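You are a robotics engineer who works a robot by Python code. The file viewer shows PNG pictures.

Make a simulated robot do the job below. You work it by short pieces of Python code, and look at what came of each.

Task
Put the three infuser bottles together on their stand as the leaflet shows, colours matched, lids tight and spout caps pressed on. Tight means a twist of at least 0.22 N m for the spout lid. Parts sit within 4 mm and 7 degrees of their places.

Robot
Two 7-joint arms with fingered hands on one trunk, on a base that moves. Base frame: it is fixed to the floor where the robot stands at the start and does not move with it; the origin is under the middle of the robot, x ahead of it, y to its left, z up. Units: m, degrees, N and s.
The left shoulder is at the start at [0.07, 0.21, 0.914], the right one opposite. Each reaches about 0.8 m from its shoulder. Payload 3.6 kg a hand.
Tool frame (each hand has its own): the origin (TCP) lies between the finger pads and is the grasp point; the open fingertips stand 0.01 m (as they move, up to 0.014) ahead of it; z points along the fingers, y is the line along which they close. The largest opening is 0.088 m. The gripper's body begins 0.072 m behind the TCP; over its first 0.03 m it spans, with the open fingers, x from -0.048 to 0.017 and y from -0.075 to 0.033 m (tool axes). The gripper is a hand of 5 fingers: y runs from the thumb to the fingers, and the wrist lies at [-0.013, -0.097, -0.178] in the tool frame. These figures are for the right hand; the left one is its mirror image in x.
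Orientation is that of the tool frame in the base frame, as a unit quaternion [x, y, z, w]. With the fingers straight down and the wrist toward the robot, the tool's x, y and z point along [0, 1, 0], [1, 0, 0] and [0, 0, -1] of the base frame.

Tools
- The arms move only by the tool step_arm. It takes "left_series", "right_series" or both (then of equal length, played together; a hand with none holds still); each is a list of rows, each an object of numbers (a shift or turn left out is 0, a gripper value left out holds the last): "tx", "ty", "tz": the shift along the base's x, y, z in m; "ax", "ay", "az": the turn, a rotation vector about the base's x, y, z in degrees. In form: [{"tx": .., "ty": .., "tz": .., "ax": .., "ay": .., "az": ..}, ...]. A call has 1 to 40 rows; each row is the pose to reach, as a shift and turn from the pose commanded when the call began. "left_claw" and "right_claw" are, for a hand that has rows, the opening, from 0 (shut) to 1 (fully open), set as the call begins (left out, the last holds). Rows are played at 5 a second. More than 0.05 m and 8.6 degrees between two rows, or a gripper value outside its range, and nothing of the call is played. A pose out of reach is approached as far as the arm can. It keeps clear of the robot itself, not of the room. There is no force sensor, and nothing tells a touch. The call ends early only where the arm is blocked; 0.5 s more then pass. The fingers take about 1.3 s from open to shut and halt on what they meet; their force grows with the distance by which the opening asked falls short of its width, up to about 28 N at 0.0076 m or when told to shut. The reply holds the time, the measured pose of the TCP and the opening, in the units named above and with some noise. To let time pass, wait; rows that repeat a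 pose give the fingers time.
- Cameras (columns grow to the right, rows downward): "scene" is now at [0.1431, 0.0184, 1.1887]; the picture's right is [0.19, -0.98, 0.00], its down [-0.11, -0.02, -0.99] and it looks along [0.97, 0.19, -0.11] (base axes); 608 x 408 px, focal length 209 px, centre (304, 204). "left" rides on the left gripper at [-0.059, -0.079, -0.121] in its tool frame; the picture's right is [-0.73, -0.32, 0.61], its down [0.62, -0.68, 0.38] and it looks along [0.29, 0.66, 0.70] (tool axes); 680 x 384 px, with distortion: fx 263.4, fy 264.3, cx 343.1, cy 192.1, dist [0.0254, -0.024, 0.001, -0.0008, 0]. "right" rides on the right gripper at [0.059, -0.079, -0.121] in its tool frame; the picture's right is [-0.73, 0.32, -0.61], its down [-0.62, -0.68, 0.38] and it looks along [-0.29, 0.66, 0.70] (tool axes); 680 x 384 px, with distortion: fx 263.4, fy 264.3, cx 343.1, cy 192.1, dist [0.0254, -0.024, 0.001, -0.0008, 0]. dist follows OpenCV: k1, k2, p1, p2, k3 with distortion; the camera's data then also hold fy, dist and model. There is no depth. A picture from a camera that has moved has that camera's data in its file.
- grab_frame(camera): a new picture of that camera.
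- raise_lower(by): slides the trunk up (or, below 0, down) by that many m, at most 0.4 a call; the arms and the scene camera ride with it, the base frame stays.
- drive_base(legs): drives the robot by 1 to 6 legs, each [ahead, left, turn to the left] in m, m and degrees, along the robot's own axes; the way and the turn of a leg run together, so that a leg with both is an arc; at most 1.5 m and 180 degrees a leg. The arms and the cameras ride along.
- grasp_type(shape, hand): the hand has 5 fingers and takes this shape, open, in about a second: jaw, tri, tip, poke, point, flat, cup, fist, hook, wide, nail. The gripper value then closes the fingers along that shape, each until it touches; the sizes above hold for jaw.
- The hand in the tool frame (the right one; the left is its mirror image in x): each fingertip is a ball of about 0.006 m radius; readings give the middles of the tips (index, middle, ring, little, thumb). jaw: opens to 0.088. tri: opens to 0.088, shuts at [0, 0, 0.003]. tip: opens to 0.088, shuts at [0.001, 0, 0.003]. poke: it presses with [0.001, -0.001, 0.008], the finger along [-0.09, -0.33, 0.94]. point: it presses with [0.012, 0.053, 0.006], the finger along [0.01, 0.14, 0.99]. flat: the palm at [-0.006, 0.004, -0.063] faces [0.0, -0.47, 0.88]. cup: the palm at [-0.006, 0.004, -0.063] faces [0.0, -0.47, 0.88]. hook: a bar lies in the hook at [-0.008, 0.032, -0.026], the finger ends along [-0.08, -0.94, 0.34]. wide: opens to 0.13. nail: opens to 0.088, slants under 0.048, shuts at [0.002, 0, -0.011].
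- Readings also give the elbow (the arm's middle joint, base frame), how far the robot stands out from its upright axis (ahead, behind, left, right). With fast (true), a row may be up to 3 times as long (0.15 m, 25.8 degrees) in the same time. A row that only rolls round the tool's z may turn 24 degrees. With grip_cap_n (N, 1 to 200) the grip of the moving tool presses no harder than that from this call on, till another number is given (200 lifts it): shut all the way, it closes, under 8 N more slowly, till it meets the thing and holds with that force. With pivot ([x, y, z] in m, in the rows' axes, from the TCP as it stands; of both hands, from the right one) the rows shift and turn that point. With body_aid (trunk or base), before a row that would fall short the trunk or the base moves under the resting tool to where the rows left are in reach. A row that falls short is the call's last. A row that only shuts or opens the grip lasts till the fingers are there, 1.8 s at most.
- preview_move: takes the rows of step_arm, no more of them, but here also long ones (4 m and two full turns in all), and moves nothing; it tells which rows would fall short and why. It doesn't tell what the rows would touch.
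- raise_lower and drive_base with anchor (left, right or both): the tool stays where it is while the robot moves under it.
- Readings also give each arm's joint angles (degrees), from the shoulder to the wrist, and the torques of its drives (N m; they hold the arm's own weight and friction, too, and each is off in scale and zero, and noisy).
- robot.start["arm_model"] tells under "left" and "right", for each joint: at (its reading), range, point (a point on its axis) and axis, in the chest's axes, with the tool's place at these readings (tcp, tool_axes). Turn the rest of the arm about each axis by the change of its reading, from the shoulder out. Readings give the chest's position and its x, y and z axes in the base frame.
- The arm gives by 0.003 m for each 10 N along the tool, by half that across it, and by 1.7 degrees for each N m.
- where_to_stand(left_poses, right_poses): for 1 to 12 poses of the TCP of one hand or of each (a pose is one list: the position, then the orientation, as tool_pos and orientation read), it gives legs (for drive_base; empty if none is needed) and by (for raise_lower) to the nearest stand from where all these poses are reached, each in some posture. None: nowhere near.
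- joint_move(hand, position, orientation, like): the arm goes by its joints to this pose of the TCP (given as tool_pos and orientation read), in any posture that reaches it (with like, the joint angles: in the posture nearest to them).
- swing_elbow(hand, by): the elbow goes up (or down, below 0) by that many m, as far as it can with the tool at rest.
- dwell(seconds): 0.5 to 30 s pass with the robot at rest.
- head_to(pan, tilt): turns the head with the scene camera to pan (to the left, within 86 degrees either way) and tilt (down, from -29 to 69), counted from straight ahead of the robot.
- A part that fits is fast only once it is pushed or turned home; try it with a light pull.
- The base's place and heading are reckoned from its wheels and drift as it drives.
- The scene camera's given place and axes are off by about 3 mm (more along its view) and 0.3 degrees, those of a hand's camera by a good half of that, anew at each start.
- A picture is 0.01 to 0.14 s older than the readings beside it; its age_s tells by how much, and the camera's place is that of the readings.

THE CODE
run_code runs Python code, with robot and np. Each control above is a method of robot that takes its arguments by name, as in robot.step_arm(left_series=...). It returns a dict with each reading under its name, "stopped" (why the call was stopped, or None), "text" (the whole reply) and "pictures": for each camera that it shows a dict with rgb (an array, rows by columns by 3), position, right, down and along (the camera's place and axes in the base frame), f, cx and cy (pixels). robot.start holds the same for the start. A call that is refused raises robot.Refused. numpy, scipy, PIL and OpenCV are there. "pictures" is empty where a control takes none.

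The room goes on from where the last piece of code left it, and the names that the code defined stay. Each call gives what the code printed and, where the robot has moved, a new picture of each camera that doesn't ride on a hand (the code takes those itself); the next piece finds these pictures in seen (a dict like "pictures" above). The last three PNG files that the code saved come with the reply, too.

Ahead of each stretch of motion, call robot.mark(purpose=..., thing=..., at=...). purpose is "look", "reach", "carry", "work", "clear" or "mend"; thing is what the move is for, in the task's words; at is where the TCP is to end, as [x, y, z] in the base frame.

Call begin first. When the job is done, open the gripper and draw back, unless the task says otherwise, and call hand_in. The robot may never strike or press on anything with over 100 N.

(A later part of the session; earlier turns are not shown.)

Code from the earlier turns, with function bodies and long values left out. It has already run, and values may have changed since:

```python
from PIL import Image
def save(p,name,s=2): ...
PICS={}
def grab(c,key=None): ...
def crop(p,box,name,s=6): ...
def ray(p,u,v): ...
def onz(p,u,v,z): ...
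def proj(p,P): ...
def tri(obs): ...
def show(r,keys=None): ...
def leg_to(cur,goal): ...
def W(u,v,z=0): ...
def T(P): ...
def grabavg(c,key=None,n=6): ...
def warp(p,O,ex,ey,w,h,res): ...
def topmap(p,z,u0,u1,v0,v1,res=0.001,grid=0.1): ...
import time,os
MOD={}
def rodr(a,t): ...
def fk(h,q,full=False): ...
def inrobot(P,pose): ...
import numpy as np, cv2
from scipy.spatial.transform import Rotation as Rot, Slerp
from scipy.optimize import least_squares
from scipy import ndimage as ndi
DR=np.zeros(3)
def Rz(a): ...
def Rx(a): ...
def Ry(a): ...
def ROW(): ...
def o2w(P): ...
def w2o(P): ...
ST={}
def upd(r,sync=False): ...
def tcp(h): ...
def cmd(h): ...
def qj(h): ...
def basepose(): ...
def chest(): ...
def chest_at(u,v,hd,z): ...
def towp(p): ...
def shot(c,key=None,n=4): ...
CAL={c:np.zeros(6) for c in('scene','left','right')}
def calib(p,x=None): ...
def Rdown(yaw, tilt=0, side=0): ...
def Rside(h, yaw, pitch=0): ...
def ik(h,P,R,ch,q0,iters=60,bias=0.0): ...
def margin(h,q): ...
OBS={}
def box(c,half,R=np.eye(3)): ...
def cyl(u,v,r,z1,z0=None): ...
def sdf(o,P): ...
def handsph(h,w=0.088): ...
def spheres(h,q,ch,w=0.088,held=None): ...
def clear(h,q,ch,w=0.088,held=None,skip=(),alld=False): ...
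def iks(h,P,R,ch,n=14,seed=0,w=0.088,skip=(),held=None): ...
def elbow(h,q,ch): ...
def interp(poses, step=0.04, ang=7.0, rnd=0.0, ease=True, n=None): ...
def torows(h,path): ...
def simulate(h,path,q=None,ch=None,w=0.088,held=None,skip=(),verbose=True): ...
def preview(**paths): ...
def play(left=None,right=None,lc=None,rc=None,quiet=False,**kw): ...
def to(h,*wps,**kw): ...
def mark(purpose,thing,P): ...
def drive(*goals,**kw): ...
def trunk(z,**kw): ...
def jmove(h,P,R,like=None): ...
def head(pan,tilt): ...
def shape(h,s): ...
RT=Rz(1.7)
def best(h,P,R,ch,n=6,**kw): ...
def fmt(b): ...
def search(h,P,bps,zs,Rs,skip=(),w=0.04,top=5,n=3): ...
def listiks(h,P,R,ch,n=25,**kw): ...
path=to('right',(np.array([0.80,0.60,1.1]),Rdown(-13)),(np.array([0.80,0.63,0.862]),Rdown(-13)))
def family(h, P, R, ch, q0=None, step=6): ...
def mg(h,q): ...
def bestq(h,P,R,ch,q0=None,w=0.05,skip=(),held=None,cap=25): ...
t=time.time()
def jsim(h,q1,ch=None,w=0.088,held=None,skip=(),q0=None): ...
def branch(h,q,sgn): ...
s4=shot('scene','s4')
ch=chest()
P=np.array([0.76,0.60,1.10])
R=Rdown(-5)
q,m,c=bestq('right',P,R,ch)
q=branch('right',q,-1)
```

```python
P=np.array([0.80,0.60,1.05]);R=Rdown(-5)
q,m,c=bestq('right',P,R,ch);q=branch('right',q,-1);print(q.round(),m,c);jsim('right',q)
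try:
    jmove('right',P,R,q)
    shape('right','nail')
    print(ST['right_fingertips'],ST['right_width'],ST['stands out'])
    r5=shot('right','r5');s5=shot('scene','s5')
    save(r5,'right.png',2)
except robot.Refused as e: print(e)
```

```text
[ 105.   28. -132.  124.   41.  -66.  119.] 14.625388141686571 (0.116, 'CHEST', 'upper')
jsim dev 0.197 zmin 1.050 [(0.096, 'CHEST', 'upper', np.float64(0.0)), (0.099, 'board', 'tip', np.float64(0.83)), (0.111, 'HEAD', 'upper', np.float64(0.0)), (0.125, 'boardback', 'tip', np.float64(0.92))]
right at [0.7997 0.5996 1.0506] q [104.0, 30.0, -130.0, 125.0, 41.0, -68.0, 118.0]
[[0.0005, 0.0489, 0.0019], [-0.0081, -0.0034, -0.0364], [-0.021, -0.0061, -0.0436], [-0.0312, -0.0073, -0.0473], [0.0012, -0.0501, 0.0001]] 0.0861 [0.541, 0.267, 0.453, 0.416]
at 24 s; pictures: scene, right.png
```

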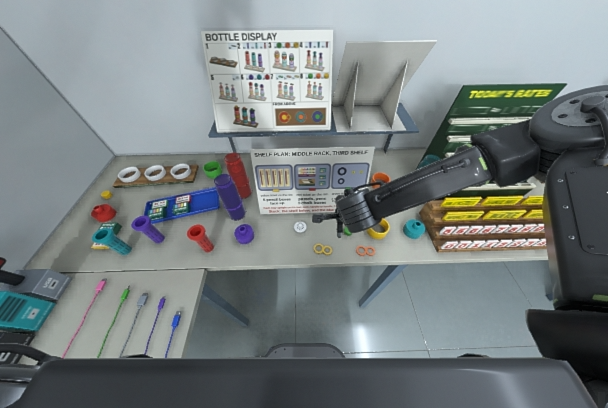

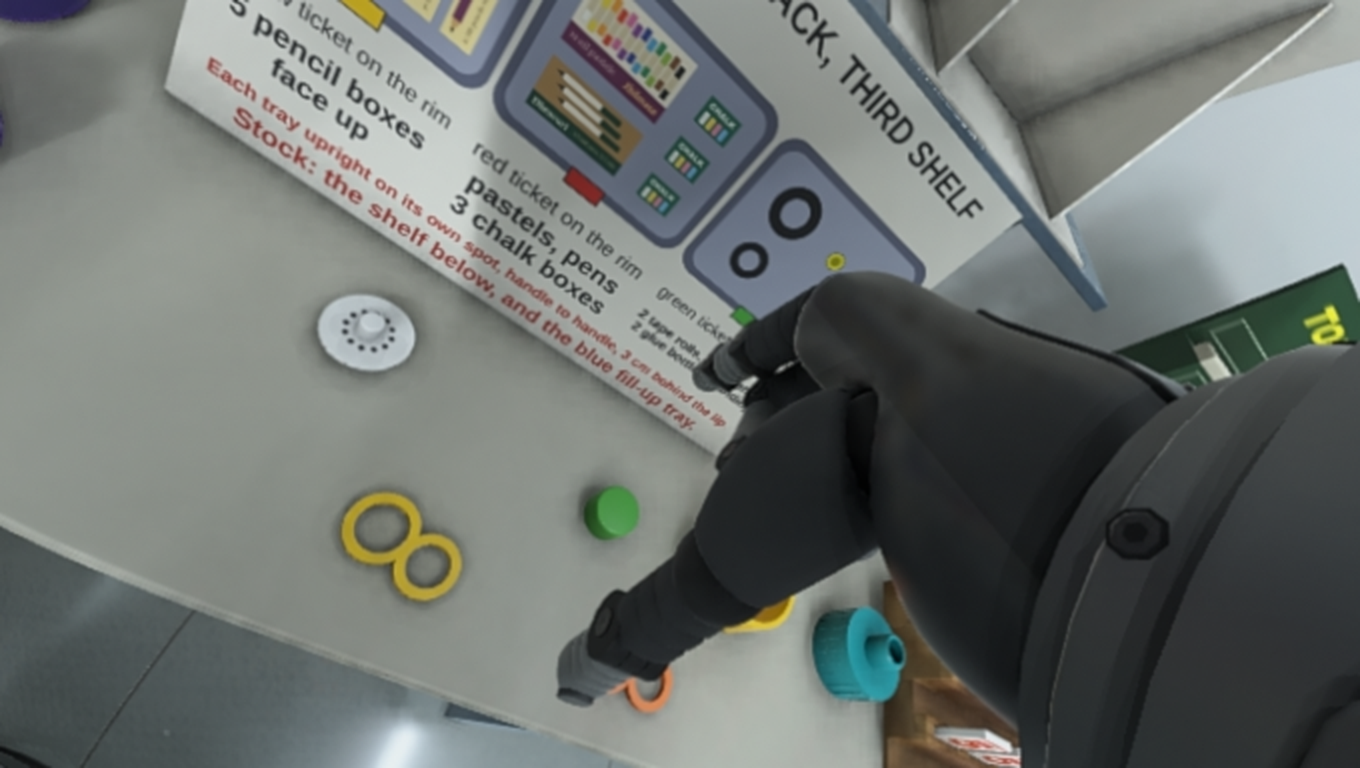

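```python
lib2=r'''
from scipy.spatial import cKDTree
HUE=dict(red=(355,18),orange=(22,12),yellow=(50,12),green=(115,35),teal=(184,20),purple=(262,25))
def cmask(rgb,col):
    hsv=cv2.cvtColor(np.ascontiguousarray(rgb).astype(np.float32).reshape(-1,1,3)/255,cv2.COLOR_RGB2HSV).reshape(rgb.shape)
    if col is None: return np.ones(rgb.shape[:-1],bool)
    if col=='white': return (hsv[...,1]<0.2)&(hsv[...,2]>0.35)
    h,t=HUE[col];return (np.abs((hsv[...,0]-h+180)%360-180)<t)&(hsv[...,1]>0.25)&(hsv[...,2]>0.08)
def samp(p,uv):
    u=(uv[...,0]-0.5).astype(np.float32);v=(uv[...,1]-0.5).astype(np.float32)
    if u.ndim==1:u=u[:,None];v=v[:,None]
    return cv2.remap(p['rgb'].astype(np.float32),u,v,cv2.INTER_CUBIC,borderMode=cv2.BORDER_REPLICATE)
def rev(c,prof,R=None,col=None): return dict(t='rev',c=np.array(c,float),R=np.eye(3) if R is None else R,prof=np.array(prof,float),col=col)
def circ(c,r,z=0,R=None,col=None,sg=1,arc=None): return dict(t='circ',c=np.array(c,float),R=np.eye(3) if R is None else R,prof=np.array([(r,z),(r,z)],float),col=col,sg=sg,arc=arc)
def seg(a,b,col=None,sg=1): return dict(t='seg',a=np.array(a,float),b=np.array(b,float),col=col,sg=sg)
def gpts(g,s,th):
    if g['t']=='seg': return g['a']+s[:,None]*(g['b']-g['a'])
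    k=np.arange(len(g['prof']));r=np.interp(s,k,g['prof'][:,0]);z=np.interp(s,k,g['prof'][:,1])
    return g['c']+np.stack([r*np.cos(th),r*np.sin(th),z],1)@g['R'].T
def contour(p,g,sp=1.5):
    if g['t']=='seg':
        e=proj(p,np.array([g['a'],g['b']]));n=int(min(np.linalg.norm(e[1]-e[0])/sp,150))+2;s=np.linspace(0.04,0.96,n);th=s*0
        uv=proj(p,gpts(g,s,th));t=np.gradient(uv,axis=0);t/=np.linalg.norm(t,axis=1)[:,None]
        return s,th,uv,g['sg']*np.stack([t[:,1],-t[:,0]],1)
    if g['t']=='circ':
        th=np.linspace(0,2*np.pi,40);uv=proj(p,gpts(g,th*0,th));L=np.linalg.norm(np.diff(uv,axis=0),axis=1).sum()
        th=np.linspace(0,2*np.pi,max(16,int(min(L/sp,300))),endpoint=False)
        if g['arc'] is not None:
            d=g['R'].T@(p['position']-g['c']);a0=np.arctan2(d[1],d[0]);a=g['arc']
            if isinstance(a,tuple): th=th[np.abs((np.degrees(th)-a[0]+180)%360-180)<a[1]]
            else: th=th[np.cos(th-a0)>np.cos(np.radians(a))] if a>0 else th[-np.cos(th-a0)>np.cos(np.radians(a))]
        s=th*0;uv=proj(p,gpts(g,s,th));t=proj(p,gpts(g,s,th+1e-3))-uv;t/=np.linalg.norm(t,axis=1)[:,None];n=np.stack([t[:,1],-t[:,0]],1)
        c=proj(p,g['c']+g['R'][:,2]*g['prof'][0,1])[0];n*=np.sign(((uv-c)*n).sum(1))[:,None]
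        return s,th,uv,n*g['sg']
    K=len(g['prof']);th=np.linspace(0,2*np.pi,180,endpoint=False);rings=[proj(p,gpts(g,th*0+k,th)) for k in range(K)]
    hulls=[];S=[];TH=[];N=[]
    for k in range(K-1):
        pts=np.vstack(rings[k:k+2]);idx=cv2.convexHull(pts.astype(np.float32),returnPoints=False)[:,0];hulls.append((pts[idx].astype(np.float32),idx))
    for k,(hp,idx) in enumerate(hulls):
        d=np.roll(hp,-1,0)-hp;l=np.linalg.norm(d,axis=1)+1e-9;cum=np.r_[0,np.cumsum(l)];cen=hp.mean(0)
        for x in np.arange(0,cum[-1],max(sp,cum[-1]/400)):
            i=min(np.searchsorted(cum,x,'right')-1,len(l)-1);f=(x-cum[i])/l[i];pt=hp[i]+f*d[i];n=np.array([d[i,1],-d[i,0]])/l[i]
            if n@(pt-cen)<0:n=-n
            o=pt+0.3*n
            if any(cv2.pointPolygonTest(h2,(float(o[0]),float(o[1])),False)>=0 for j,(h2,_) in enumerate(hulls) if j!=k):continue
            i0,i1=idx[i],idx[(i+1)%len(idx)];t0,t1=th[i0%180],th[i1%180];t1=t0+(t1-t0+np.pi)%(2*np.pi)-np.pi
            S.append(k+(i0//180)*(1-f)+(i1//180)*f);TH.append(t0*(1-f)+t1*f);N.append(n)
    S=np.array(S);TH=np.array(TH);return S,TH,proj(p,gpts(g,S,TH)),np.array(N)
def edges(p,g,rng,gmin=4,dark=None):
    s,th,uv,n=contour(p,g);H,Wd=p['rgb'].shape[:2]
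    ok=(uv[:,0]>3)&(uv[:,0]<Wd-3)&(uv[:,1]>3)&(uv[:,1]<H-3)&((gpts(g,s,th)-p['position'])@p['along']>0.02)
    if 'mask' in p:
        ok&=p['mask'][np.clip(uv[:,1].astype(int),0,H-1),np.clip(uv[:,0].astype(int),0,Wd-1)]
    s,th,uv,n=s[ok],th[ok],uv[ok],n[ok]
    if len(s)==0:return s,th,uv,n
    t=np.arange(-rng-3,rng+3.01,0.25);C=samp(p,uv[:,None]+t[None,:,None]*n[:,None])
    G=np.linalg.norm(ndi.gaussian_filter1d(C,2,axis=1,order=1),axis=2)*4
    sc=G.copy();col=g['col']
    if col=='white':
        Y=ndi.gaussian_filter1d(C.mean(2),2,axis=1,order=1)*4;sc=G=np.clip(-Y,0,None)*1.7
        sc=sc*np.roll(cmask(C,col),6,1)
    elif col is not None:
        m=cmask(C,col);Cn=C/(C.mean(2,keepdims=True)+15);hh=cv2.cvtColor(np.float32([[[HUE[col][0],1,1]]]),cv2.COLOR_HSV2RGB)[0,0];hh-=hh.mean();hh/=np.linalg.norm(hh)
        ch_=Cn@hh;drop=np.roll(ch_,7,1)-np.roll(ch_,-7,1)
        sc=G*np.roll(m,6,1)*np.clip(drop/0.25,0,1)
    sc=sc*(np.abs(t)<=rng)*np.exp(-0.5*(t/(rng*1.2))**2)
    i=sc.argmax(1);ar=np.arange(len(s));ok=sc[ar,i]>gmin
    for _ in range(3): i=np.clip(i+np.sign(G[ar,np.clip(i+1,0,len(t)-1)]-G[ar,np.clip(i-1,0,len(t)-1)]).astype(int)*(np.maximum(G[ar,np.clip(i+1,0,len(t)-1)],G[ar,np.clip(i-1,0,len(t)-1)])>G[ar,i]),1,len(t)-2)
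    a,b,c=G[ar,i-1],G[ar,i],G[ar,i+1];off=t[i]+0.25*np.clip(0.5*(a-c)/(a-2*b+c-1e-9),-1,1)
    if dark is not None:
        o=C[ar,np.clip(i+10,0,len(t)-1)];ok&=~((o.max(1)<dark)&(o.max(1)-o.min(1)<25))
    return s[ok],th[ok],(uv+off[:,None]*n)[ok],n[ok]
def fit(views,model,x0,free,rngs=(6,4,2.5,2),dark=None,prior=None,verbose=True,camf=None):
    x=dict(x0);prior=prior or {}
    def vw(i,xx): return views[i] if camf is None else camf(views[i],xx)
    def gs(i,xx): return model(xx,views[i])
    for rng in rngs:
        E=[[edges(vw(i,x),g,rng,dark=dark) for g in gs(i,x)] for i in range(len(views))]
        def res(z):
            xx=dict(x);xx.update(zip(free,z));out=[]
            for i in range(len(views)):
                p=vw(i,xx)
                for g,(s,th,uv,n) in zip(gs(i,xx),E[i]):
                    if len(s):out.append(((proj(p,gpts(g,s,th))-uv)*n).sum(1))
            out.append(np.array([(xx[k]-x0[k])/sd for k,sd in prior.items()]))
            return np.concatenate(out)
        z0=np.array([x[k] for k in free],float)
        r=least_squares(res,z0,loss='soft_l1' if rng>3 else 'cauchy',f_scale=0.4,x_scale='jac',diff_step=None);x.update(zip(free,map(float,r.x)))
    rr=r.fun;sd=np.sqrt(np.diag(np.linalg.pinv(r.jac.T@r.jac)))*0.6
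    if verbose:print({k:round(x[k],4) for k in free},'sd',np.round(sd,4).tolist(),'n',[sum(len(e[0]) for e in Ei) for Ei in E],'med px %.2f'%np.median(np.abs(rr)))
    x['_E']=E;x['_v']=[vw(i,x) for i in range(len(views))];x['_g']=[gs(i,x) for i in range(len(views))]
    return x
def tile(p,geoms,E=None,size=420,pad=12,box=None,pts=None):
    cs=[contour(p,g,2.0)[2] for g in geoms];cs=[c for c in cs if len(c)]
    if box is None:
        al=np.vstack(cs+([proj(p,pts)] if pts is not None else []));lo=al.min(0)-pad;hi=al.max(0)+pad
    else: lo,hi=np.array(box[:2],float),np.array(box[2:],float)
    c=(lo+hi)/2;hw=min((hi-lo).max()/2,340);lo=c-hw;k=size/(2*hw)
    M=np.array([[k,0,-(lo[0]-0.5)*k-0.5],[0,k,-(lo[1]-0.5)*k-0.5]])
    im=cv2.warpAffine(p['rgb'],M,(size,size),flags=cv2.INTER_CUBIC)
    for cc in cs:
        for q in (cc-lo)*k: cv2.circle(im,(int(q[0]),int(q[1])),1,(255,0,255),-1)
    if E is not None:
        for e in E:
            for q in (e[2]-lo)*k:
                if 0<=q[0]<size and 0<=q[1]<size: im[int(q[1]),int(q[0])]=(0,255,255)
    if pts is not None:
        for q in (proj(p,pts)-lo)*k: cv2.drawMarker(im,(int(q[0]),int(q[1])),(255,0,0),cv2.MARKER_CROSS,9,1)
    cv2.putText(im,'%d,%d x%.2f'%(round(lo[0]),round(lo[1]),k),(2,12),cv2.FONT_HERSHEY_PLAIN,0.9,(255,255,0),1)
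    return im
def tiles(x,**kw): return [tile(p,g,E,**kw) for p,g,E in zip(x['_v'],x['_g'],x['_E'])]
def sheet(ims,name='a.png',cols=3):
    while len(ims)%cols and len(ims)>cols: ims=ims+[np.zeros_like(ims[0])]
    Image.fromarray(np.vstack([np.hstack(ims[i:i+cols]) for i in range(0,len(ims),cols)])).save(name)
def tips(h):
    P,R=tcp(h);return np.array(ST[h+'_fingertips'])@R.T+P
def topv(p,z,u,v,half,size=420,grid=None):
    res=2*half/size;im=warp(p,np.array([u+half,v+half,z]),np.array([0,-1.,0]),np.array([-1.,0,0]),2*half-1e-9,2*half-1e-9,res)[:size,:size].copy()
    grid=grid or (0.02 if half<0.08 else 0.05 if half<0.25 else 0.1)
    for a in np.arange(np.ceil((u-half)/grid)*grid,u+half,grid):
        y=int((u+half-a)/res);cv2.putText(im,'%.2f'%a,(0,y),cv2.FONT_HERSHEY_PLAIN,0.8,(255,0,0),1)
        for b in np.arange(np.ceil((v-half)/grid)*grid,v+half,grid): cv2.drawMarker(im,(int((v+half-b)/res),y),(255,0,0),cv2.MARKER_CROSS,5,1)
    for b in np.arange(np.ceil((v-half)/grid)*grid,v+half,grid): cv2.putText(im,'%.2f'%b,(int((v+half-b)/res),10),cv2.FONT_HERSHEY_PLAIN,0.8,(255,0,0),1)
    return im
def pose_of(x):
    return np.array([x['u'],x['v'],x['z']]),Rx(x.get('a',0))@Ry(x.get('b',0))@Rz(x.get('yaw',0))
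def m_loop(x,p):
    c,R=pose_of(x);c2=c+R[:,0]*x['d'];col=x['col']
    return [rev(c,[(x['R1'],0),(x['R1'],x['h'])],R,col),rev(c2,[(x['R2'],0),(x['R2'],x['h'])],R,col),
      circ(c,x['r1'],x['h'],R,col,-1,80),circ(c,x['r1'],0,R,col,-1,-80),circ(c2,x['r2'],x['h'],R,col,-1,80),circ(c2,x['r2'],0,R,col,-1,-80)]
def m_cap(x,p):
    c,R=pose_of(x);return [rev(c,[(x['r'],0),(x['r'],x['h'])],R,x['col'])]
def m_lid(x,p):
    c,R=pose_of(x);return [rev(c,[(x['r'],0),(x['r'],x['h']),(x['rs'],x['h']+1e-4),(x['rs'],x['H'])],R,x['col'])]
'''
open('lib2.py','w').write(lib2);exec(lib2)
r4=PICS['r4'];l4=PICS['l4']
LOOP=dict(z=0.856,d=0.031,R1=0.0185,R2=0.017,r1=0.012,r2=0.011,h=0.004)
ims=[]
for V in ([r5],[l4],[s4]):
    x=fit(V,m_loop,dict(LOOP,u=0.803,v=0.643,yaw=-102,col='yellow'),['u','v','yaw']);ims+=tiles(x)
x=fit([r5,r4],m_loop,dict(LOOP,u=0.803,v=0.643,yaw=-102,col='yellow'),['u','v','z','yaw','d','R1','R2','r1','r2','h']);ims+=tiles(x)[:1]
x=fit([r5,r4,l4],m_cap,dict(u=0.872,v=0.527,z=0.856,r=0.016,h=0.016,col='green'),['u','v','z','r','h']);ims+=tiles(x)[:1]
ims.append(tile(r5,[circ((0.892,0.71,0.86),0.025)]))
sheet(ims)
```

```text
{'u': 0.8049, 'v': 0.6465, 'yaw': -103.9404} sd [0.0001, 0.0001, 0.366] n [240] med px 0.90
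{'u': 0.8, 'v': 0.6442, 'yaw': -103.8439} sd [0.0004, 0.0004, 1.2183] n [109] med px 0.49
{'u': 0.8078, 'v': 0.6463, 'yaw': -103.3888} sd [0.0008, 0.0006, 2.0571] n [70] med px 0.20
{'u': 0.8069, 'v': 0.6462, 'z': 0.8459, 'yaw': -103.3137, 'd': 0.0318, 'R1': 0.0185, 'R2': 0.017, 'r1': 0.0132, 'r2': 0.0115, 'h': -0.0005} sd [0.0002, 0.0001, 0.0009, 0.218, 0.0002, 0.0001, 0.0001, 0.0001, 0.0002, 0.0012] n [232, 136] med px 0.17
{'u': 0.8758, 'v': 0.5291, 'z': 0.8465, 'r': 0.0169, 'h': 0.0167} sd [0.0005, 0.0005, 0.0012, 0.0003, 0.0011] n [58, 36, 20] med px 0.18
at 24 s; pictures: a.png
```

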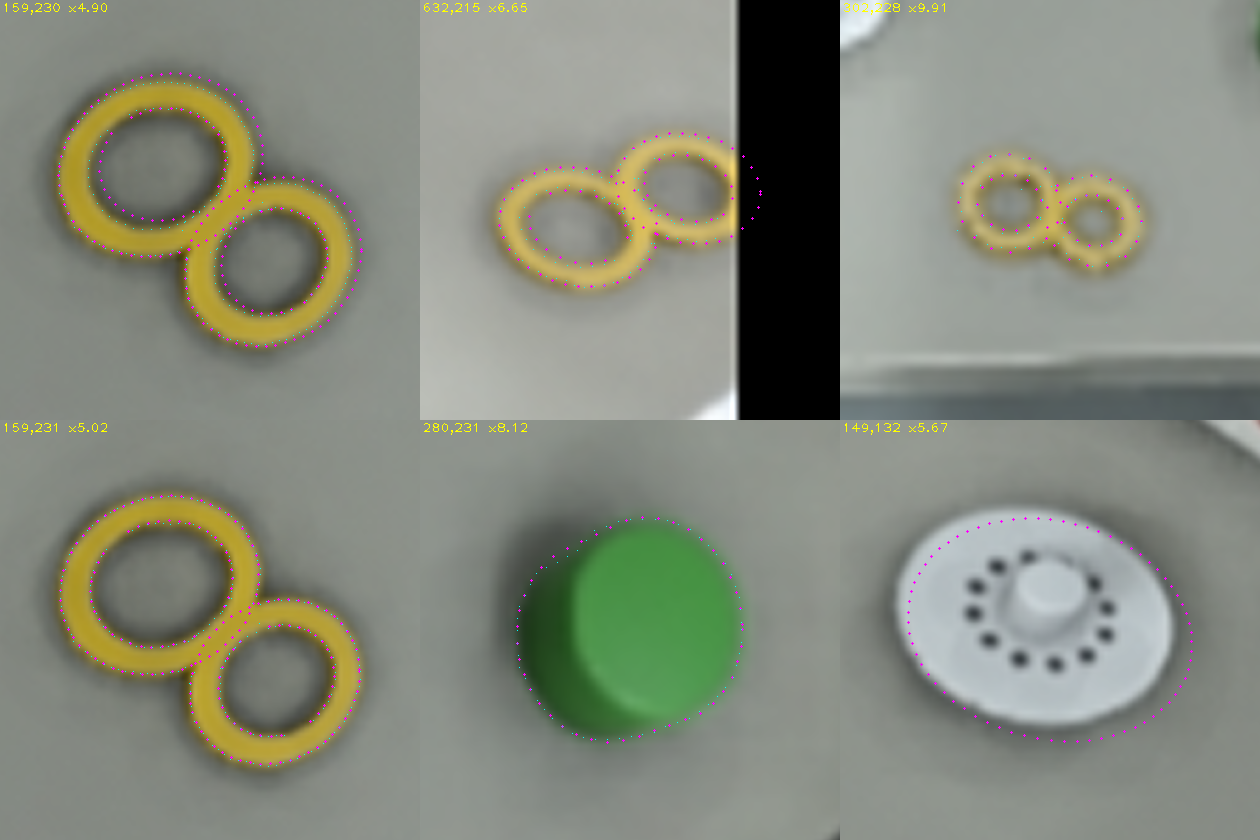

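```python
def loop_grasp(x):
    c,R=pose_of(x);return c+R[:,0]*0.0168
xl=dict(LOOP,u=0.806,v=0.6463,z=0.85,yaw=-103.5,col='yellow',d=0.0315,h=0.003,r1=0.0125)
G=loop_grasp(xl);Rg=Rdown(xl['yaw']+90)
path=to('right',(np.array([G[0],G[1],0.90]),Rg));simulate('right',path)
play(right=path,rc=0.40)
print(ST['right_fingertips'],ST['right_joint torques'])
r6=shot('right','r6')
x=fit([r6,r5,r4],m_loop,xl,['u','v','z','yaw','d','R1','R2','r1','r2','h'],dark=60)
x2=fit([r6],m_loop,x,['u','v','yaw'],dark=60)
sheet([tile(r6,x['_g'][0],x['_E'][0],size=600,pts=tips('right')[[0,4]],pad=40)])
```

```text
right n 5 ikerr 0.0000 jmargin (12, 6, 3) clear [(0.064, 'table', 'tip', 4), (0.093, 'CHEST', 'upper', 4), (0.101, 'board', 'tip', 4), (0.127, 'ysl', 'fing', 4)] q [81.0, 16.0, -133.0, 101.0, 30.0, -69.0, 131.0]
right at [0.8021 0.6323 0.8991] err mm [ 0.1  2.3 -0.9] deg [-0.1  0.1 -0.1] w 0.038 q [80.0, 15.0, -133.0, 101.0, 30.0, -69.0, 131.0]
[[0.0008, 0.0234, -0.0107], [-0.0081, -0.0028, -0.0392], [-0.0213, -0.0062, -0.0459], [-0.0314, -0.0073, -0.0523], [0.0012, -0.0268, -0.0108]] [11.73, -0.57, 4.07, 0.93, -0.49, -0.37, 0.09]
{'u': 0.8067, 'v': 0.6466, 'z': 0.8488, 'yaw': -103.4644, 'd': 0.0312, 'R1': 0.0182, 'R2': 0.0168, 'r1': 0.0132, 'r2': 0.0115, 'h': 0.0045} sd [0.0001, 0.0001, 0.0003, 0.1724, 0.0001, 0.0001, 0.0001, 0.0001, 0.0001, 0.0004] n [255, 239, 134] med px 0.33
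{'u': 0.8068, 'v': 0.6467, 'yaw': -103.4887} sd [0.0001, 0.0001, 0.1734] n [256] med px 0.14
at 26 s; pictures: scene, a.png
```

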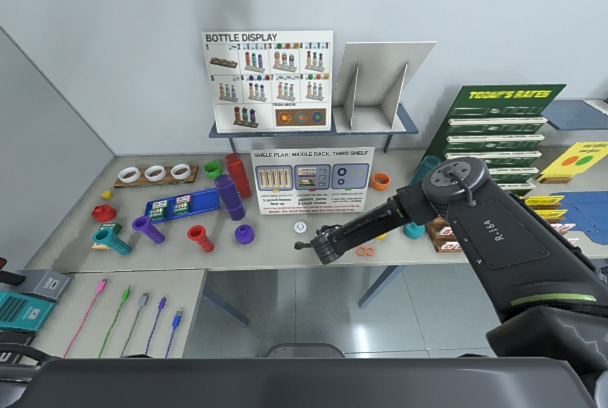

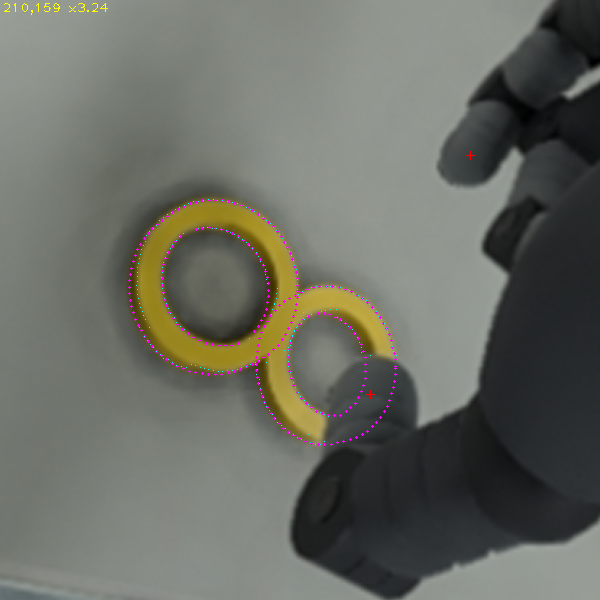

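```python
def camR(p): return np.stack([p['right'],p['down'],p['along']],1)
for k in ['r4','r5','r6','l4']:
    p=PICS[k];P,R=p['tcp'];print(k,(R.T@(p['raw']['position']-P)).round(4),np.degrees(Rot.from_matrix(R.T@camR(p['raw'])).as_rotvec()).round(2))
Z0=0.85
G=loop_grasp(x2);mid=np.array(ST['right_fingertips'])[[0,4]].mean(0);print(mid)
Rg=Rdown(x2['yaw']+90);Pg=G-Rg@np.array([mid[0],mid[1]*0.5,0])
mark('reach','yellow loop',(Pg[0],Pg[1],0.846))
play(right=to('right',(np.array([Pg[0],Pg[1],0.852]),Rg),step=0.02));print(ST['right_joint torques'])
for z in (0.848,0.845):
    play(right=[(np.array([Pg[0],Pg[1],z]),Rg)]);print(ST['right_joint torques'])
r7=shot('right','r7')
x3=fit([r7],m_loop,x2,['u','v','z','yaw'],dark=60)
sheet([tile(r7,x3['_g'][0],x3['_E'][0],size=600,pts=tips('right')[[0,4]],pad=40)])
```

```text
r4 [ 0.0587 -0.0787 -0.1225] [-39.25  45.86 135.99]
r5 [ 0.0585 -0.0792 -0.1205] [-39.14  45.65 135.99]
r6 [ 0.0582 -0.0791 -0.1223] [-39.11  45.63 136.14]
l4 [-0.0579 -0.0791 -0.121 ] [ -39.27  -45.57 -135.97]
[ 0.001   -0.0017  -0.01075]
right at [0.8031 0.6299 0.8508] err mm [-0.3  0.7 -1.2] deg [-0.1  0.1 -0.1] w 0.0348 q [70.0, 16.0, -129.0, 92.0, 24.0, -67.0, 128.0]
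[11.22, -0.06, 4.27, 0.68, -0.47, -0.31, 0.09]
right at [0.8029 0.6301 0.8464] err mm [-0.6  0.9 -1.6] deg [0.  0.  0.1] w 0.0348 q [70.0, 15.0, -129.0, 91.0, 24.0, -66.0, 128.0]
[11.28, -0.92, 4.03, 0.57, -0.54, -0.17, 0.1]
right at [0.8021 0.6304 0.8463] err mm [-1.4  1.2  1.3] deg [ 0.  -0.2  0.1] w 0.0348 q [69.0, 15.0, -129.0, 90.0, 23.0, -66.0, 128.0]
[10.52, 0.12, 3.5, 0.58, -0.45, -0.15, 0.06]
{'u': 0.8065, 'v': 0.6472, 'z': 0.8504, 'yaw': -102.8176} sd [0.0003, 0.0002, 0.0005, 0.3369] n [88] med px 0.19
at 28 s; pictures: scene, a.png
```

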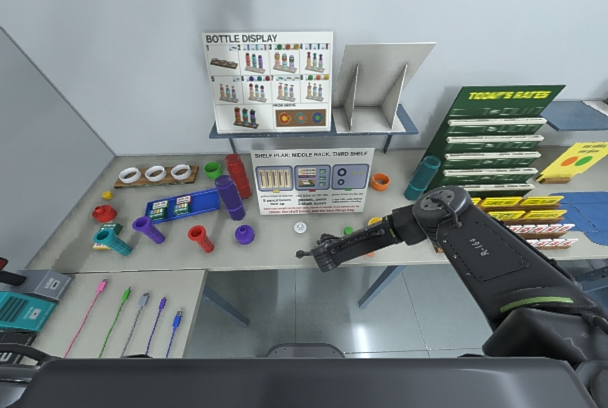

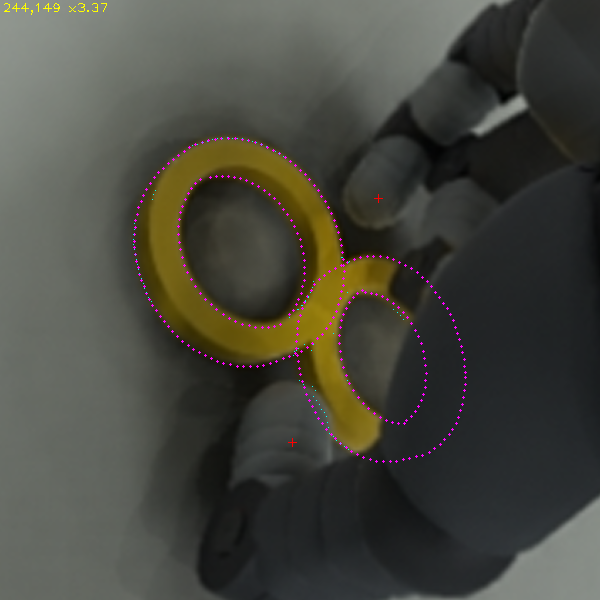

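```python
P,R=cmd('right')
play(right=[(P,R)],rc=0,grip_cap_n=5);print(ST['right_fingertips'])
play(right=[(P+[0,0,0.008*i],R) for i in (1,2,3,4)])
r8=shot('right','r8')
P1,R1=tcp('right')
x4=fit([r8],m_loop,dict(x3,z=x3['z']+0.031,a=0,b=0),['u','v','z','yaw','a','b'],dark=50)
sheet([tile(r8,x4['_g'][0],x4['_E'][0],size=600,pts=tips('right')[[0,4]],pad=40)])
```

```text
right at [0.8019 0.6302 0.8462] err mm [-1.6  1.   1.2] deg [0.  0.  0.1] w 0.0184 q [69.0, 15.0, -129.0, 90.0, 23.0, -66.0, 128.0]
[[0.0022, 0.0141, -0.0113], [-0.0081, -0.0034, -0.0449], [-0.0202, -0.0054, -0.0513], [-0.0302, -0.0073, -0.055], [0.0025, -0.0174, -0.0111]]
right at [0.804  0.6295 0.8758] err mm [ 0.5  0.3 -1.2] deg [0.  0.  0.1] w 0.0183 q [73.0, 18.0, -128.0, 97.0, 25.0, -69.0, 127.0]
{'u': 0.8082, 'v': 0.6472, 'z': 0.8802, 'yaw': -104.6222, 'a': -0.6978, 'b': -0.3789} sd [0.0002, 0.0002, 0.0004, 0.3272, 0.4448, 0.3602] n [278] med px 0.18
at 31 s; pictures: scene, a.png
```

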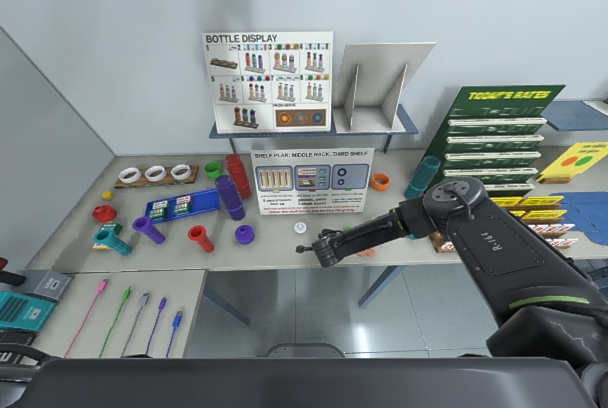

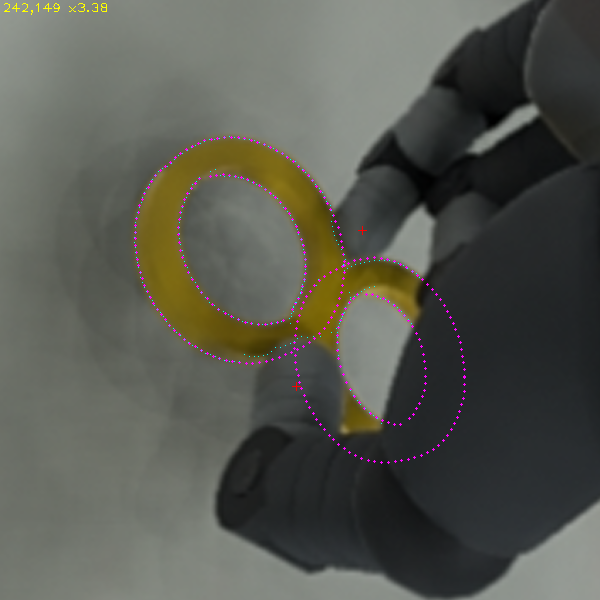

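```python
OBS['table']=box((1.06,0.3,0.814),(0.305,1.36,0.036),RT);OBS['ltable']=box((0.0,1.32,0.814),(0.72,0.31,0.036),RT)
def m_sl(x,p):
    c,R=pose_of(x);return [rev(c,[(x['r'],0),(x['r'],x['h'])],R,x['col'])]
xs=fit([r4,s4],m_sl,dict(u=0.883,v=0.415,z=0.85,r=0.038,h=0.04,col='yellow'),['u','v','r','h'],dark=60)
xt=fit([r5,r4,s4],m_lid,dict(u=0.878,v=0.278,z=0.85,r=0.033,h=0.03,rs=0.011,H=0.05,col='teal'),['u','v','r','h','rs','H'],dark=60)
OBS['ysl']=cyl(xs['u'],xs['v'],xs['r'],0.85+xs['h']);OBS['tlid']=cyl(xt['u'],xt['v'],xt['r'],0.9)
Rp=Rdown(-5);Pp=np.array([0.79,0.368,0.8475])
mark('carry','yellow loop, out of the way of the stand',Pp)
path=to('right',(np.array([0.795,0.58,0.91]),Rdown(-11)),(np.array([0.787,0.40,0.91]),Rp),(Pp+[0,0,0.02],Rp),rnd=0.7)+[(Pp+[0,0,0.007],Rp),(Pp,Rp)]
s=simulate('right',path,w=0.02)
if s['clear']>0.003:
    play(right=path)
    play(right=[(Pp,Rp)],rc=0.4)
    mark('clear','yellow loop',Pp+[0,0,0.07])
    play(right=to('right',(Pp+[0,0,0.07],Rp),step=0.025))
    r9=shot('right','r9');save(r9,'right.png',1)
sheet(tiles(xs,size=300)+tiles(xt,size=300),cols=5)
```

```text
{'u': 0.8816, 'v': 0.4224, 'r': 0.0341, 'h': 0.0417} sd [0.0006, 0.0005, 0.0005, 0.0024] n [73, 45] med px 0.30
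{'u': 0.8756, 'v': 0.2839, 'r': 0.0337, 'h': 0.0345, 'rs': 0.0081, 'H': 0.0542} sd [0.0002, 0.0003, 0.0002, 0.0005, 0.0023, 0.0018] n [125, 60, 63] med px 0.29
right n 11 ikerr 0.0000 jmargin (11, 3, 5) clear [(0.018, 'table', 'tip', 10), (0.023, 'tlid', 'fing', 9), (0.032, 'ysl', 'fing', 9), (0.09, 'digits', 'fing', 8)] q [70.0, 57.0, -130.0, 95.0, -2.0, -35.0, 116.0]
right at [0.7896 0.3678 0.8483] err mm [-0.4 -0.2  0.8] deg [ 0.2  0.2 -0.3] w 0.0177 q [63.0, 60.0, -120.0, 96.0, 1.0, -35.0, 108.0]
right at [0.7896 0.3678 0.8484] err mm [-0.4 -0.2  0.9] deg [ 0.1  0.2 -0.3] w 0.0349 q [63.0, 60.0, -120.0, 96.0, 1.0, -35.0, 108.0]
right at [0.7893 0.3672 0.9184] err mm [-0.7 -0.8  0.9] deg [ 0.1  0.2 -0.3] w 0.0349 q [74.0, 68.0, -122.0, 108.0, 12.0, -40.0, 96.0]
at 37 s; pictures: scene, right.png, a.png
```

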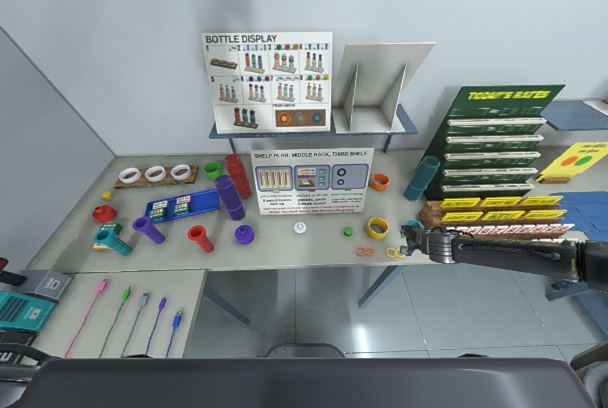

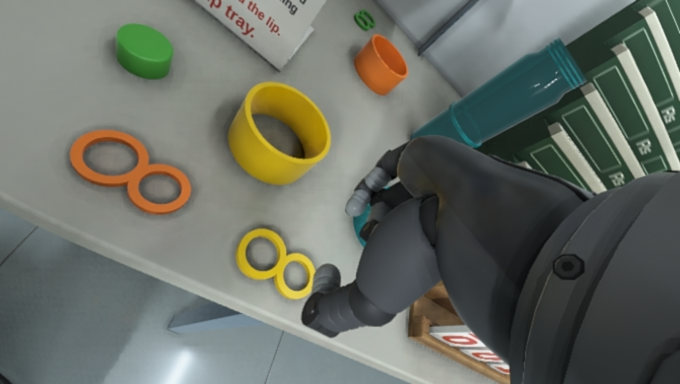

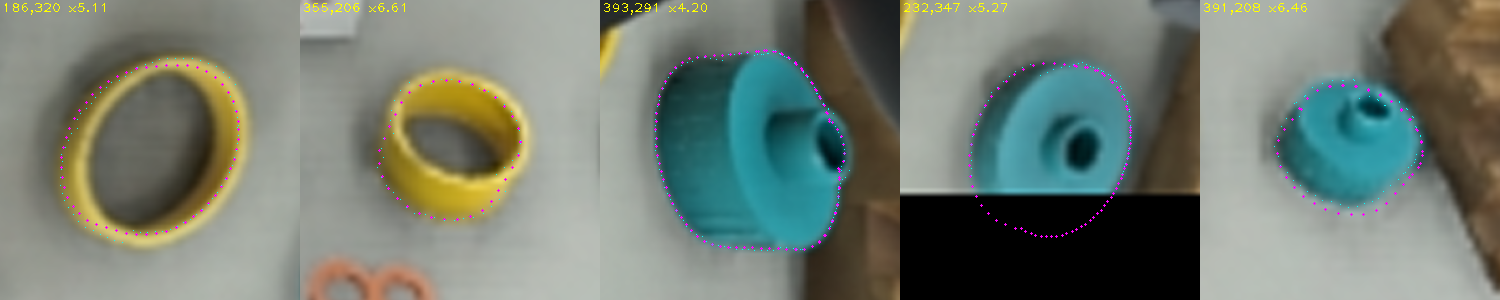

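```python
lib3=r'''
PLANES=dict(board=(np.array([1.037,0.874,1.114]),np.array([1.046,0.459,1.116]),np.array([0.95,0.869,0.858])),
            leaf=(np.array([1.298,1.018,1.367]),np.array([1.312,0.602,1.367]),np.array([1.153,1.013,1.106])))
def plane_axes(nm):
    O,A,B=PLANES[nm];ex=A-O;w=np.linalg.norm(ex);ex/=w;ey=B-O;ey-=ex*(ey@ex);h=np.linalg.norm(ey);return O,ex,ey/h,w,h
def rect(p,nm,res=0.001):
    O,ex,ey,w,h=plane_axes(nm);a,b=np.meshgrid(np.arange(0,w,res),np.arange(0,h,res));P=O+a[...,None]*ex+b[...,None]*ey
    Pc=(P-p['position'])@camR(p);ok=(Pc[...,2]>0.03)&(np.hypot(Pc[...,0],Pc[...,1])<1.7*Pc[...,2])
    uv=proj(p,P.reshape(-1,3)).reshape(a.shape+(2,)).astype(np.float32)-0.5;H,Wd=p['rgb'].shape[:2]
    ok&=(uv[...,0]>1)&(uv[...,0]<Wd-2)&(uv[...,1]>1)&(uv[...,1]<H-2)
    g=cv2.remap(cv2.cvtColor(p['rgb'],cv2.COLOR_RGB2GRAY),uv[...,0],uv[...,1],cv2.INTER_CUBIC).astype(np.float32);return g,ok
def pmatch(p,ref,nm,res=0.001,hw=22,sr=24,thr=0.82,st=24):
    # returns list of (grid id, plane point in ref, pixel in p)
    A,oa=rect(ref,nm,res);B,ob=rect(p,nm,res);O,ex,ey,w,h=plane_axes(nm);out=[]
    cen=O+ex*w/2+ey*h/2;fa=np.linalg.norm(cen-ref['position'])/ref['f'];fb=np.linalg.norm(cen-p['position'])/p['f'];sg=0.75*max(fa,fb)/res+0.5
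    bl=lambda I,f:cv2.GaussianBlur(I,(0,0),np.sqrt(sg**2-(0.7*f/res)**2))
    A=bl(A,fa);B=bl(B,fb);A=A-cv2.GaussianBlur(A,(0,0),9);B=B-cv2.GaussianBlur(B,(0,0),9)
    for y in range(hw+8,A.shape[0]-hw-6,st):
        for x in range(hw+8,A.shape[1]-hw-8,st):
            if not oa[y-hw:y+hw+1,x-hw:x+hw+1].all():continue
            t=A[y-hw:y+hw+1,x-hw:x+hw+1];gx,gy=np.gradient(t);ev=np.linalg.eigvalsh([[(gx*gx).mean(),(gx*gy).mean()],[(gx*gy).mean(),(gy*gy).mean()]])
            if ev[0]<0.6 or ev[0]<0.12*ev[1]:continue
            y0,x0=max(y-hw-sr,0),max(x-hw-sr,0);S=B[y0:y+hw+sr+1,x0:x+hw+sr+1];C=cv2.matchTemplate(S,t,cv2.TM_CCOEFF_NORMED);j,i=np.unravel_index(C.argmax(),C.shape)
            if C[j,i]<thr or j in(0,C.shape[0]-1) or i in(0,C.shape[1]-1):continue
            if not ob[y0+j:y0+j+2*hw+1,x0+i:x0+i+2*hw+1].all():continue
            dy=0.5*(C[j-1,i]-C[j+1,i])/(C[j-1,i]-2*C[j,i]+C[j+1,i]);dx=0.5*(C[j,i-1]-C[j,i+1])/(C[j,i-1]-2*C[j,i]+C[j,i+1])
            out.append(((nm,x,y),O+ex*x*res+ey*y*res,proj(p,O+ex*(x0+i+hw+dx)*res+ey*(y0+j+hw+dy)*res)[0]))
    return out
'''
open('lib3.py','w').write(lib3);exec(lib3)
for k in ['s0','s1','r0']:
    p=towp(PICS[k]);p['cam']={'s':'scene','l':'left','r':'right'}[k[0]];p['raw']=dict(p);PICS['w'+k]=p
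REF=dict(board='wr2',leaf='l4')
REF=dict(board='l4',leaf='l4')
keys=['wr0','ws1','ws2','ws3','wl2','wr2','s4','l4','r4','r5','s5','r6','r7','r8','r9']
MT={}
for k in keys:
    MT[k]=sum([pmatch(PICS[k],PICS[REF[nm]],nm) for nm in PLANES],[])
print({k:len(v) for k,v in MT.items()})
Image.fromarray(np.vstack([np.hstack([np.clip(rect(PICS[k],'board')[0],0,255).astype(np.uint8) for k in ks]) for ks in (['l4','r4','s4'],['r5','r6','r8'])])).save('a.png')
```

```text
{'wr0': 125, 'ws1': 92, 'ws2': 238, 'ws3': 107, 'wl2': 215, 'wr2': 113, 's4': 238, 'l4': 245, 'r4': 204, 'r5': 63, 's5': 228, 'r6': 17, 'r7': 10, 'r8': 12, 'r9': 0}
at 37 s; pictures: a.png
```

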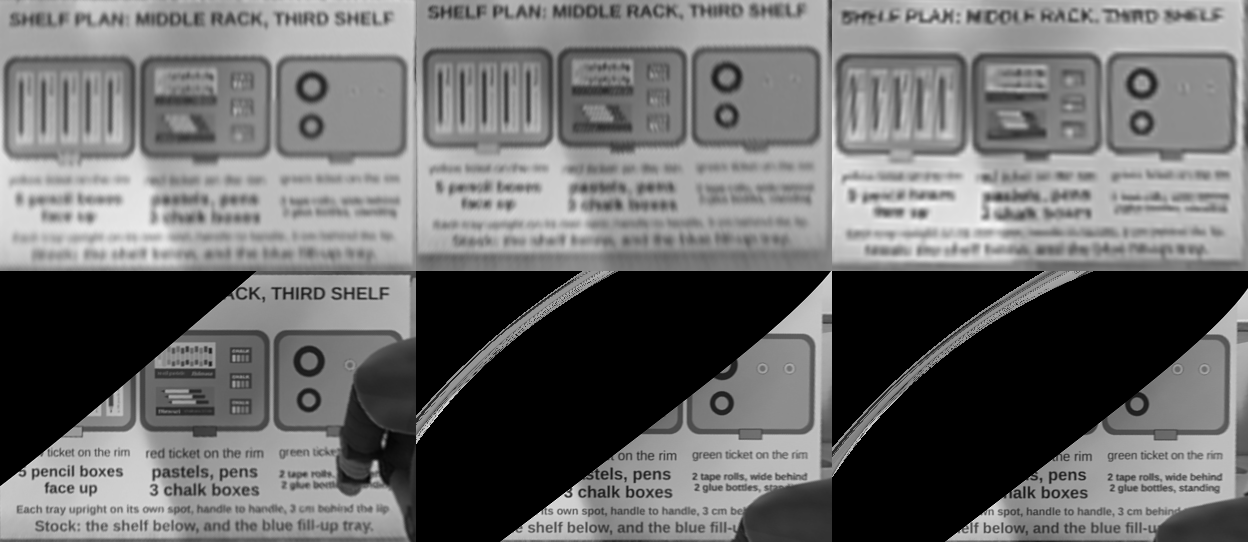

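```python
STA={k:4 for k in keys};STA.update(wr0=0,ws1=0,ws2=2,ws3=2,wl2=2,wr2=2)
def moved(p,d):
    q=dict(p);Rm=Rz(d[2]);c=np.array([0.8,0.7,0]);q['position']=Rm@(p['position']-c)+c+[d[0],d[1],0]
    for k in('right','down','along'):q[k]=Rm@p[k]
    return q
def rays(p,uv):
    uv=np.asarray(uv,float)
    if 'dist' in p:
        K=np.array([[p['f'],0,p['cx']],[0,p['fy'],p['cy']],[0,0,1]]);xy=cv2.undistortPoints(uv[:,None],K,np.array(p['dist']))[:,0]
    else: xy=(uv-[p['cx'],p['cy']])/p['f']
    return np.c_[xy,np.ones(len(xy))]
def BA(keys,refkey='l4'):
    cams=['scene','left','right'];stas=sorted(set(STA[k] for k in keys)-{4});D={}
    for k in keys:
        m=MT[k]
        if len(m)<5 or k==refkey:continue
        m=m[::max(1,len(m)//80)]
        D[k]=(np.array([a[0][0]=='leaf' for a in m]),rays(PICS[refkey],proj(REFP,np.array([a[1] for a in m]))),np.array([a[2] for a in m]))
    ks=list(D)+[refkey];AX={nm:plane_axes(nm) for nm in PLANES}
    def unpack(z):
        return {c:z[6*i:6*i+6] for i,c in enumerate(cams)},z[18:24].reshape(2,3),{s:z[24+3*i:27+3*i] for i,s in enumerate(stas)},dict(zip(ks,z[24+3*len(stas):].reshape(-1,6)))
    def view(k,C,Sd,N):
        p=calib(PICS[k],C[PICS[k]['cam']]+N[k])
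        return moved(p,Sd[STA[k]]) if STA[k] in Sd else p
    def planes(pl):
        out=[]
        for nm,a in zip(['board','leaf'],pl):
            O,ex,ey,w,h=AX[nm];n=np.cross(ex,ey);out.append((O+ex*w/2+ey*h/2+n*a[0],n+a[1]*ex+a[2]*ey))
        return out
    def res(z,split=False):
        C,pl,Sd,N=unpack(z);ref=view(refkey,C,Sd,N);PL=planes(pl);out=[]
        for k,(lf,rr,uv) in D.items():
            d=rr@camR(ref).T;O=np.where(lf[:,None],PL[1][0],PL[0][0]);n=np.where(lf[:,None],PL[1][1],PL[0][1])
            X=ref['position']+d*(((O-ref['position'])*n).sum(1)/(d*n).sum(1))[:,None]
            p=view(k,C,Sd,N);e=(proj(p,X)-uv).ravel();sd=np.hypot(0.3,0.0006*p['f']/np.linalg.norm(X-p['position'],axis=1).mean())
            e=e/sd;out.append(e if split else np.sign(e)*np.sqrt(2*np.log1p(e*e/2))*0.5)
        if split:return dict(zip(D,[round(float(np.median(np.abs(o))),2) for o in out])),PL,ref
        for c in cams: s=1 if c=='scene' else 0.6;out.append(C[c]/(s*np.array([.002,.002,.004,.005,.005,.005])))
        for k in ks: out.append(N[k]/np.array([.0005]*3+[.001]*3))
        for s in Sd: out.append(Sd[s]/[0.02,0.02,1.5])
        return np.concatenate(out)
    r=least_squares(res,np.zeros(24+3*len(stas)+6*len(ks)),x_scale='jac',max_nfev=25)
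    C,pl,Sd,N=unpack(r.x);sd=np.sqrt(np.diag(np.linalg.inv(r.jac.T@r.jac)))
    for i,c in enumerate(cams):print(c,(C[c][:3]*1000).round(1),np.degrees(C[c][3:]).round(2),'sd',(sd[6*i:6*i+3]*1000).round(1),np.degrees(sd[6*i+3:6*i+6]).round(2))
    print(pl.round(4),{s:v.round(4) for s,v in Sd.items()});e,PL,ref=res(r.x,True);print(e)
    return C,PL,ref,Sd
REFP=dict(PICS['l4'])
t=time.time();C,PL,refc,Sd=BA(keys);print(time.time()-t)
```

```text
scene [ 0.1  1.1 -0.8] [-0.04 -0.05  0.16] sd [1.3 1.3 1.2] [0.1  0.1  0.07]
left [-0.2 -0.2  3.7] [ 0.1  -0.2  -0.05] sd [1.  0.9 1.2] [0.1  0.09 0.08]
right [ 0.5 -0.2  0.5] [ 0.07 -0.08  0.07] sd [0.9 0.9 1.2] [0.09 0.07 0.07]
[[ 0.0095 -0.0056 -0.0146]
 [ 0.0053  0.0079  0.0153]] {0: array([0.0076, 0.0116, 0.0516]), 2: array([ 0.0009,  0.0022, -0.0157])}
{'wr0': 0.17, 'ws1': 0.2, 'ws2': 0.11, 'ws3': 0.13, 'wl2': 0.09, 'wr2': 0.15, 's4': 0.12, 'r4': 0.11, 'r5': 0.29, 's5': 0.11, 'r6': 0.29, 'r7': 0.35, 'r8': 0.31}
6.031180143356323
at 37 s; pictures: none, as the robot has not moved
```

```python
for c in C: CAL[c]=C[c].copy()
for k in PICS:
    if 'raw' in PICS[k]: PICS[k]=calib(PICS[k])
REFP=refc
for nm,(O_,n_) in zip(['board','leaf'],PL):
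    n_=n_/np.linalg.norm(n_);PLANES[nm]=tuple(P-n_*((P-O_)@n_) for P in PLANES[nm])
print(PLANES)
lib4=r'''
def edges(p,g,rng,gmin=3,dark=None):
    s,th,uv,n=contour(p,g);H,Wd=p['rgb'].shape[:2]
    if len(s)==0:return s,th,uv,n
    ok=(uv[:,0]>3)&(uv[:,0]<Wd-3)&(uv[:,1]>3)&(uv[:,1]<H-3)&((gpts(g,s,th)-p['position'])@p['along']>0.02)
    if 'mask' in p: ok&=p['mask'][np.clip(uv[:,1].astype(int),0,H-1),np.clip(uv[:,0].astype(int),0,Wd-1)]
    s,th,uv,n=s[ok],th[ok],uv[ok],n[ok]
    if len(s)==0:return s,th,uv,n
    t=np.arange(-rng-4,rng+4.01,0.25);C=samp(p,uv[:,None]+t[None,:,None]*n[:,None]);col=g['col']
    D=ndi.gaussian_filter1d(C,2,axis=1,order=1)*4
    if col is None: sc=G=np.linalg.norm(D,axis=2)
    elif col=='white': G=np.clip(-D.mean(2),0,None)*1.7;sc=G*np.roll(cmask(C,col),6,1)
    elif col=='dark': sc=G=np.clip(D.mean(2),0,None)*1.7
    else:
        hh=cv2.cvtColor(np.float32([[[HUE[col][0],1,1]]]),cv2.COLOR_HSV2RGB)[0,0];hh-=hh.mean();hh/=np.linalg.norm(hh)
        ch_=C@hh;Cn=ch_/(C.mean(2)+12);ci,co=np.roll(Cn,8,1),np.roll(Cn,-10,1)
        wgt=np.roll(cmask(C,col),7,1)*np.clip((0.8-co/np.maximum(ci,1e-3))/0.4,0,1)
        sc=np.clip(-D@hh,0,None)*wgt
        dc=np.roll(C,8,1)-np.roll(C,-8,1);G=np.clip(-(D*dc).sum(2)/(np.linalg.norm(dc,axis=2)+1e-6),0,None)
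    sc=sc*(np.abs(t)<=rng)*np.exp(-0.5*(t/(rng*1.2))**2)
    i=sc.argmax(1);ar=np.arange(len(s));ok=sc[ar,i]>gmin;L=len(t)
    for _ in range(4):
        a,b,c=G[ar,np.clip(i-1,0,L-1)],G[ar,i],G[ar,np.clip(i+1,0,L-1)];i=np.clip(i+np.sign(c-a).astype(int)*(np.maximum(a,c)>b),1,L-2)
    a,b,c=G[ar,i-1],G[ar,i],G[ar,i+1];off=t[i]+0.25*np.clip(0.5*(a-c)/(a-2*b+c-1e-9),-1,1)
    if dark is not None:
        o=C[ar,np.clip(i+14,0,L-1)];ok&=~((o.max(1)<dark)&(o.max(1)-o.min(1)<25))
    return s[ok],th[ok],(uv+off[:,None]*n)[ok],n[ok]
def reloc(p=None,apply=True):
    p=p or shot('scene');d=np.zeros(3)
    for it in range(2):
        q=moved(p,d);m=sum([pmatch(q,REFP,nm,sr=30 if it==0 else 8) for nm in PLANES],[])
        if len(m)<12: print('reloc: few matches',len(m));return None
        X=np.array([a[1] for a in m]);uv=np.array([a[2] for a in m])
        r=least_squares(lambda z:np.r_[(proj(moved(p,z),X)-uv).ravel(),z/[0.02,0.02,0.5]],d,loss='cauchy',f_scale=0.3,x_scale=[.001,.001,.1]);d=r.x
    print('drift',d.round(4),'n',len(m),'med %.2f'%np.median(np.abs(r.fun)))
    if apply:
        c=np.array([0.8,0.7,0]);t=Rz(d[2])@(np.array([DR[0],DR[1],0])-c)+c+[d[0],d[1],0];DR[:2]=t[:2];DR[2]+=d[2]
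    return d
def m_disc(x,p):
    c,R=pose_of(x);return [rev(c,[(x['r'],0),(x['r'],x['h'])],R,'white')]
def V(*a): return np.array(a,float)
'''
open('lib4.py','w').write(lib4);exec(lib4)
reloc(PICS['s5'],False)
r4,r5,r6,r7,r8,r9,s4,l4=[PICS[k] for k in ['r4','r5','r6','r7','r8','r9','s4','l4']]
xs=fit([r9,r4,s4],m_sl,dict(u=0.883,v=0.418,z=0.85,r=0.037,h=0.04,col='yellow'),['u','v','z','r','h'],dark=60)
xc=fit([r5,r6,r9],m_cap,dict(u=0.876,v=0.529,z=0.85,r=0.0165,h=0.016,col='green'),['u','v','z','r','h'],dark=50)
xd=fit([r5,r6,r8,l4],m_disc,dict(u=0.896,v=0.713,z=0.85,r=0.025,h=0.003),['u','v','z','r','h'])
OBS['ysl']=cyl(xs['u'],xs['v'],xs['r'],0.85+xs['h'])
sheet(tiles(xs,size=300)[:2]+tiles(xc,size=300)+tiles(xd,size=300)[:3],cols=4)
mark('reach','green cap, to clear a place for the stand',(xc['u'],xc['v'],0.848))
trunk(1.25,anchor='right')
Rg=Rdown(25);P=V(xc['u'],xc['v'],0.895)
path=to('right',(V(0.83,0.46,0.93),Rdown(12)),(P,Rg),rnd=0.7);s=simulate('right',path,w=0.046)
if s['clear']>0.005:
    play(right=path,rc=0.53);r10=shot('right','r10');x=fit([r10],m_cap,xc,['u','v'],dark=50);print(ST['right_fingertips'])
```

```text
{'board': (array([1.04306689, 0.87415765, 1.11203397]), array([1.05426664, 0.45921482, 1.11332112]), array([0.95983912, 0.86925568, 0.85481155])), 'leaf': (array([1.30596662, 1.01819554, 1.36240884]), array([1.31712332, 0.60212575, 1.36404743]), array([1.15699623, 1.01309809, 1.10369698]))}
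drift [ 0.      0.0002 -0.0086] n 226 med 0.04
{'u': 0.8825, 'v': 0.4225, 'z': 0.847, 'r': 0.0379, 'h': 0.0403} sd [0.0004, 0.0001, 0.0005, 0.0001, 0.0003] n [210, 79, 48] med px 0.16
{'u': 0.874, 'v': 0.5315, 'z': 0.85, 'r': 0.016, 'h': 0.0183} sd [0.0002, 0.0001, 0.0003, 0.0001, 0.0003] n [58, 0, 121] med px 0.13
{'u': 0.8942, 'v': 0.7148, 'z': 0.8582, 'r': 0.0236, 'h': 0.0029} sd [0.0003, 0.0001, 0.0003, 0.0001, 0.0002] n [91, 129, 141, 50] med px 0.15
chest z 1.2486
right n 6 ikerr 0.0000 jmargin (24, 3, 5) clear [(0.023, 'ysl', 'tip', 3), (0.043, 'board', 'fing', 5), (0.055, 'tlid', 'tip', 0), (0.063, 'boardback', 'fing', 5)] q [90.0, 46.0, -123.0, 103.0, 42.0, -32.0, 63.0]
right at [0.8757 0.5332 0.8949] err mm [ 1.7  1.7 -0.1] deg [-0.  -0.1  0. ] w 0.0476 q [89.0, 46.0, -122.0, 103.0, 41.0, -32.0, 64.0]
{'u': 0.876, 'v': 0.5313} sd [0.0001, 0.0001] n [112] med px 0.19
[[0.0004, 0.0292, -0.0116], [-0.0079, -0.0032, -0.0409], [-0.0212, -0.0058, -0.0466], [-0.0299, -0.007, -0.0523], [-0.0002, -0.0301, -0.0118]]
at 41 s; pictures: scene, a.png
```

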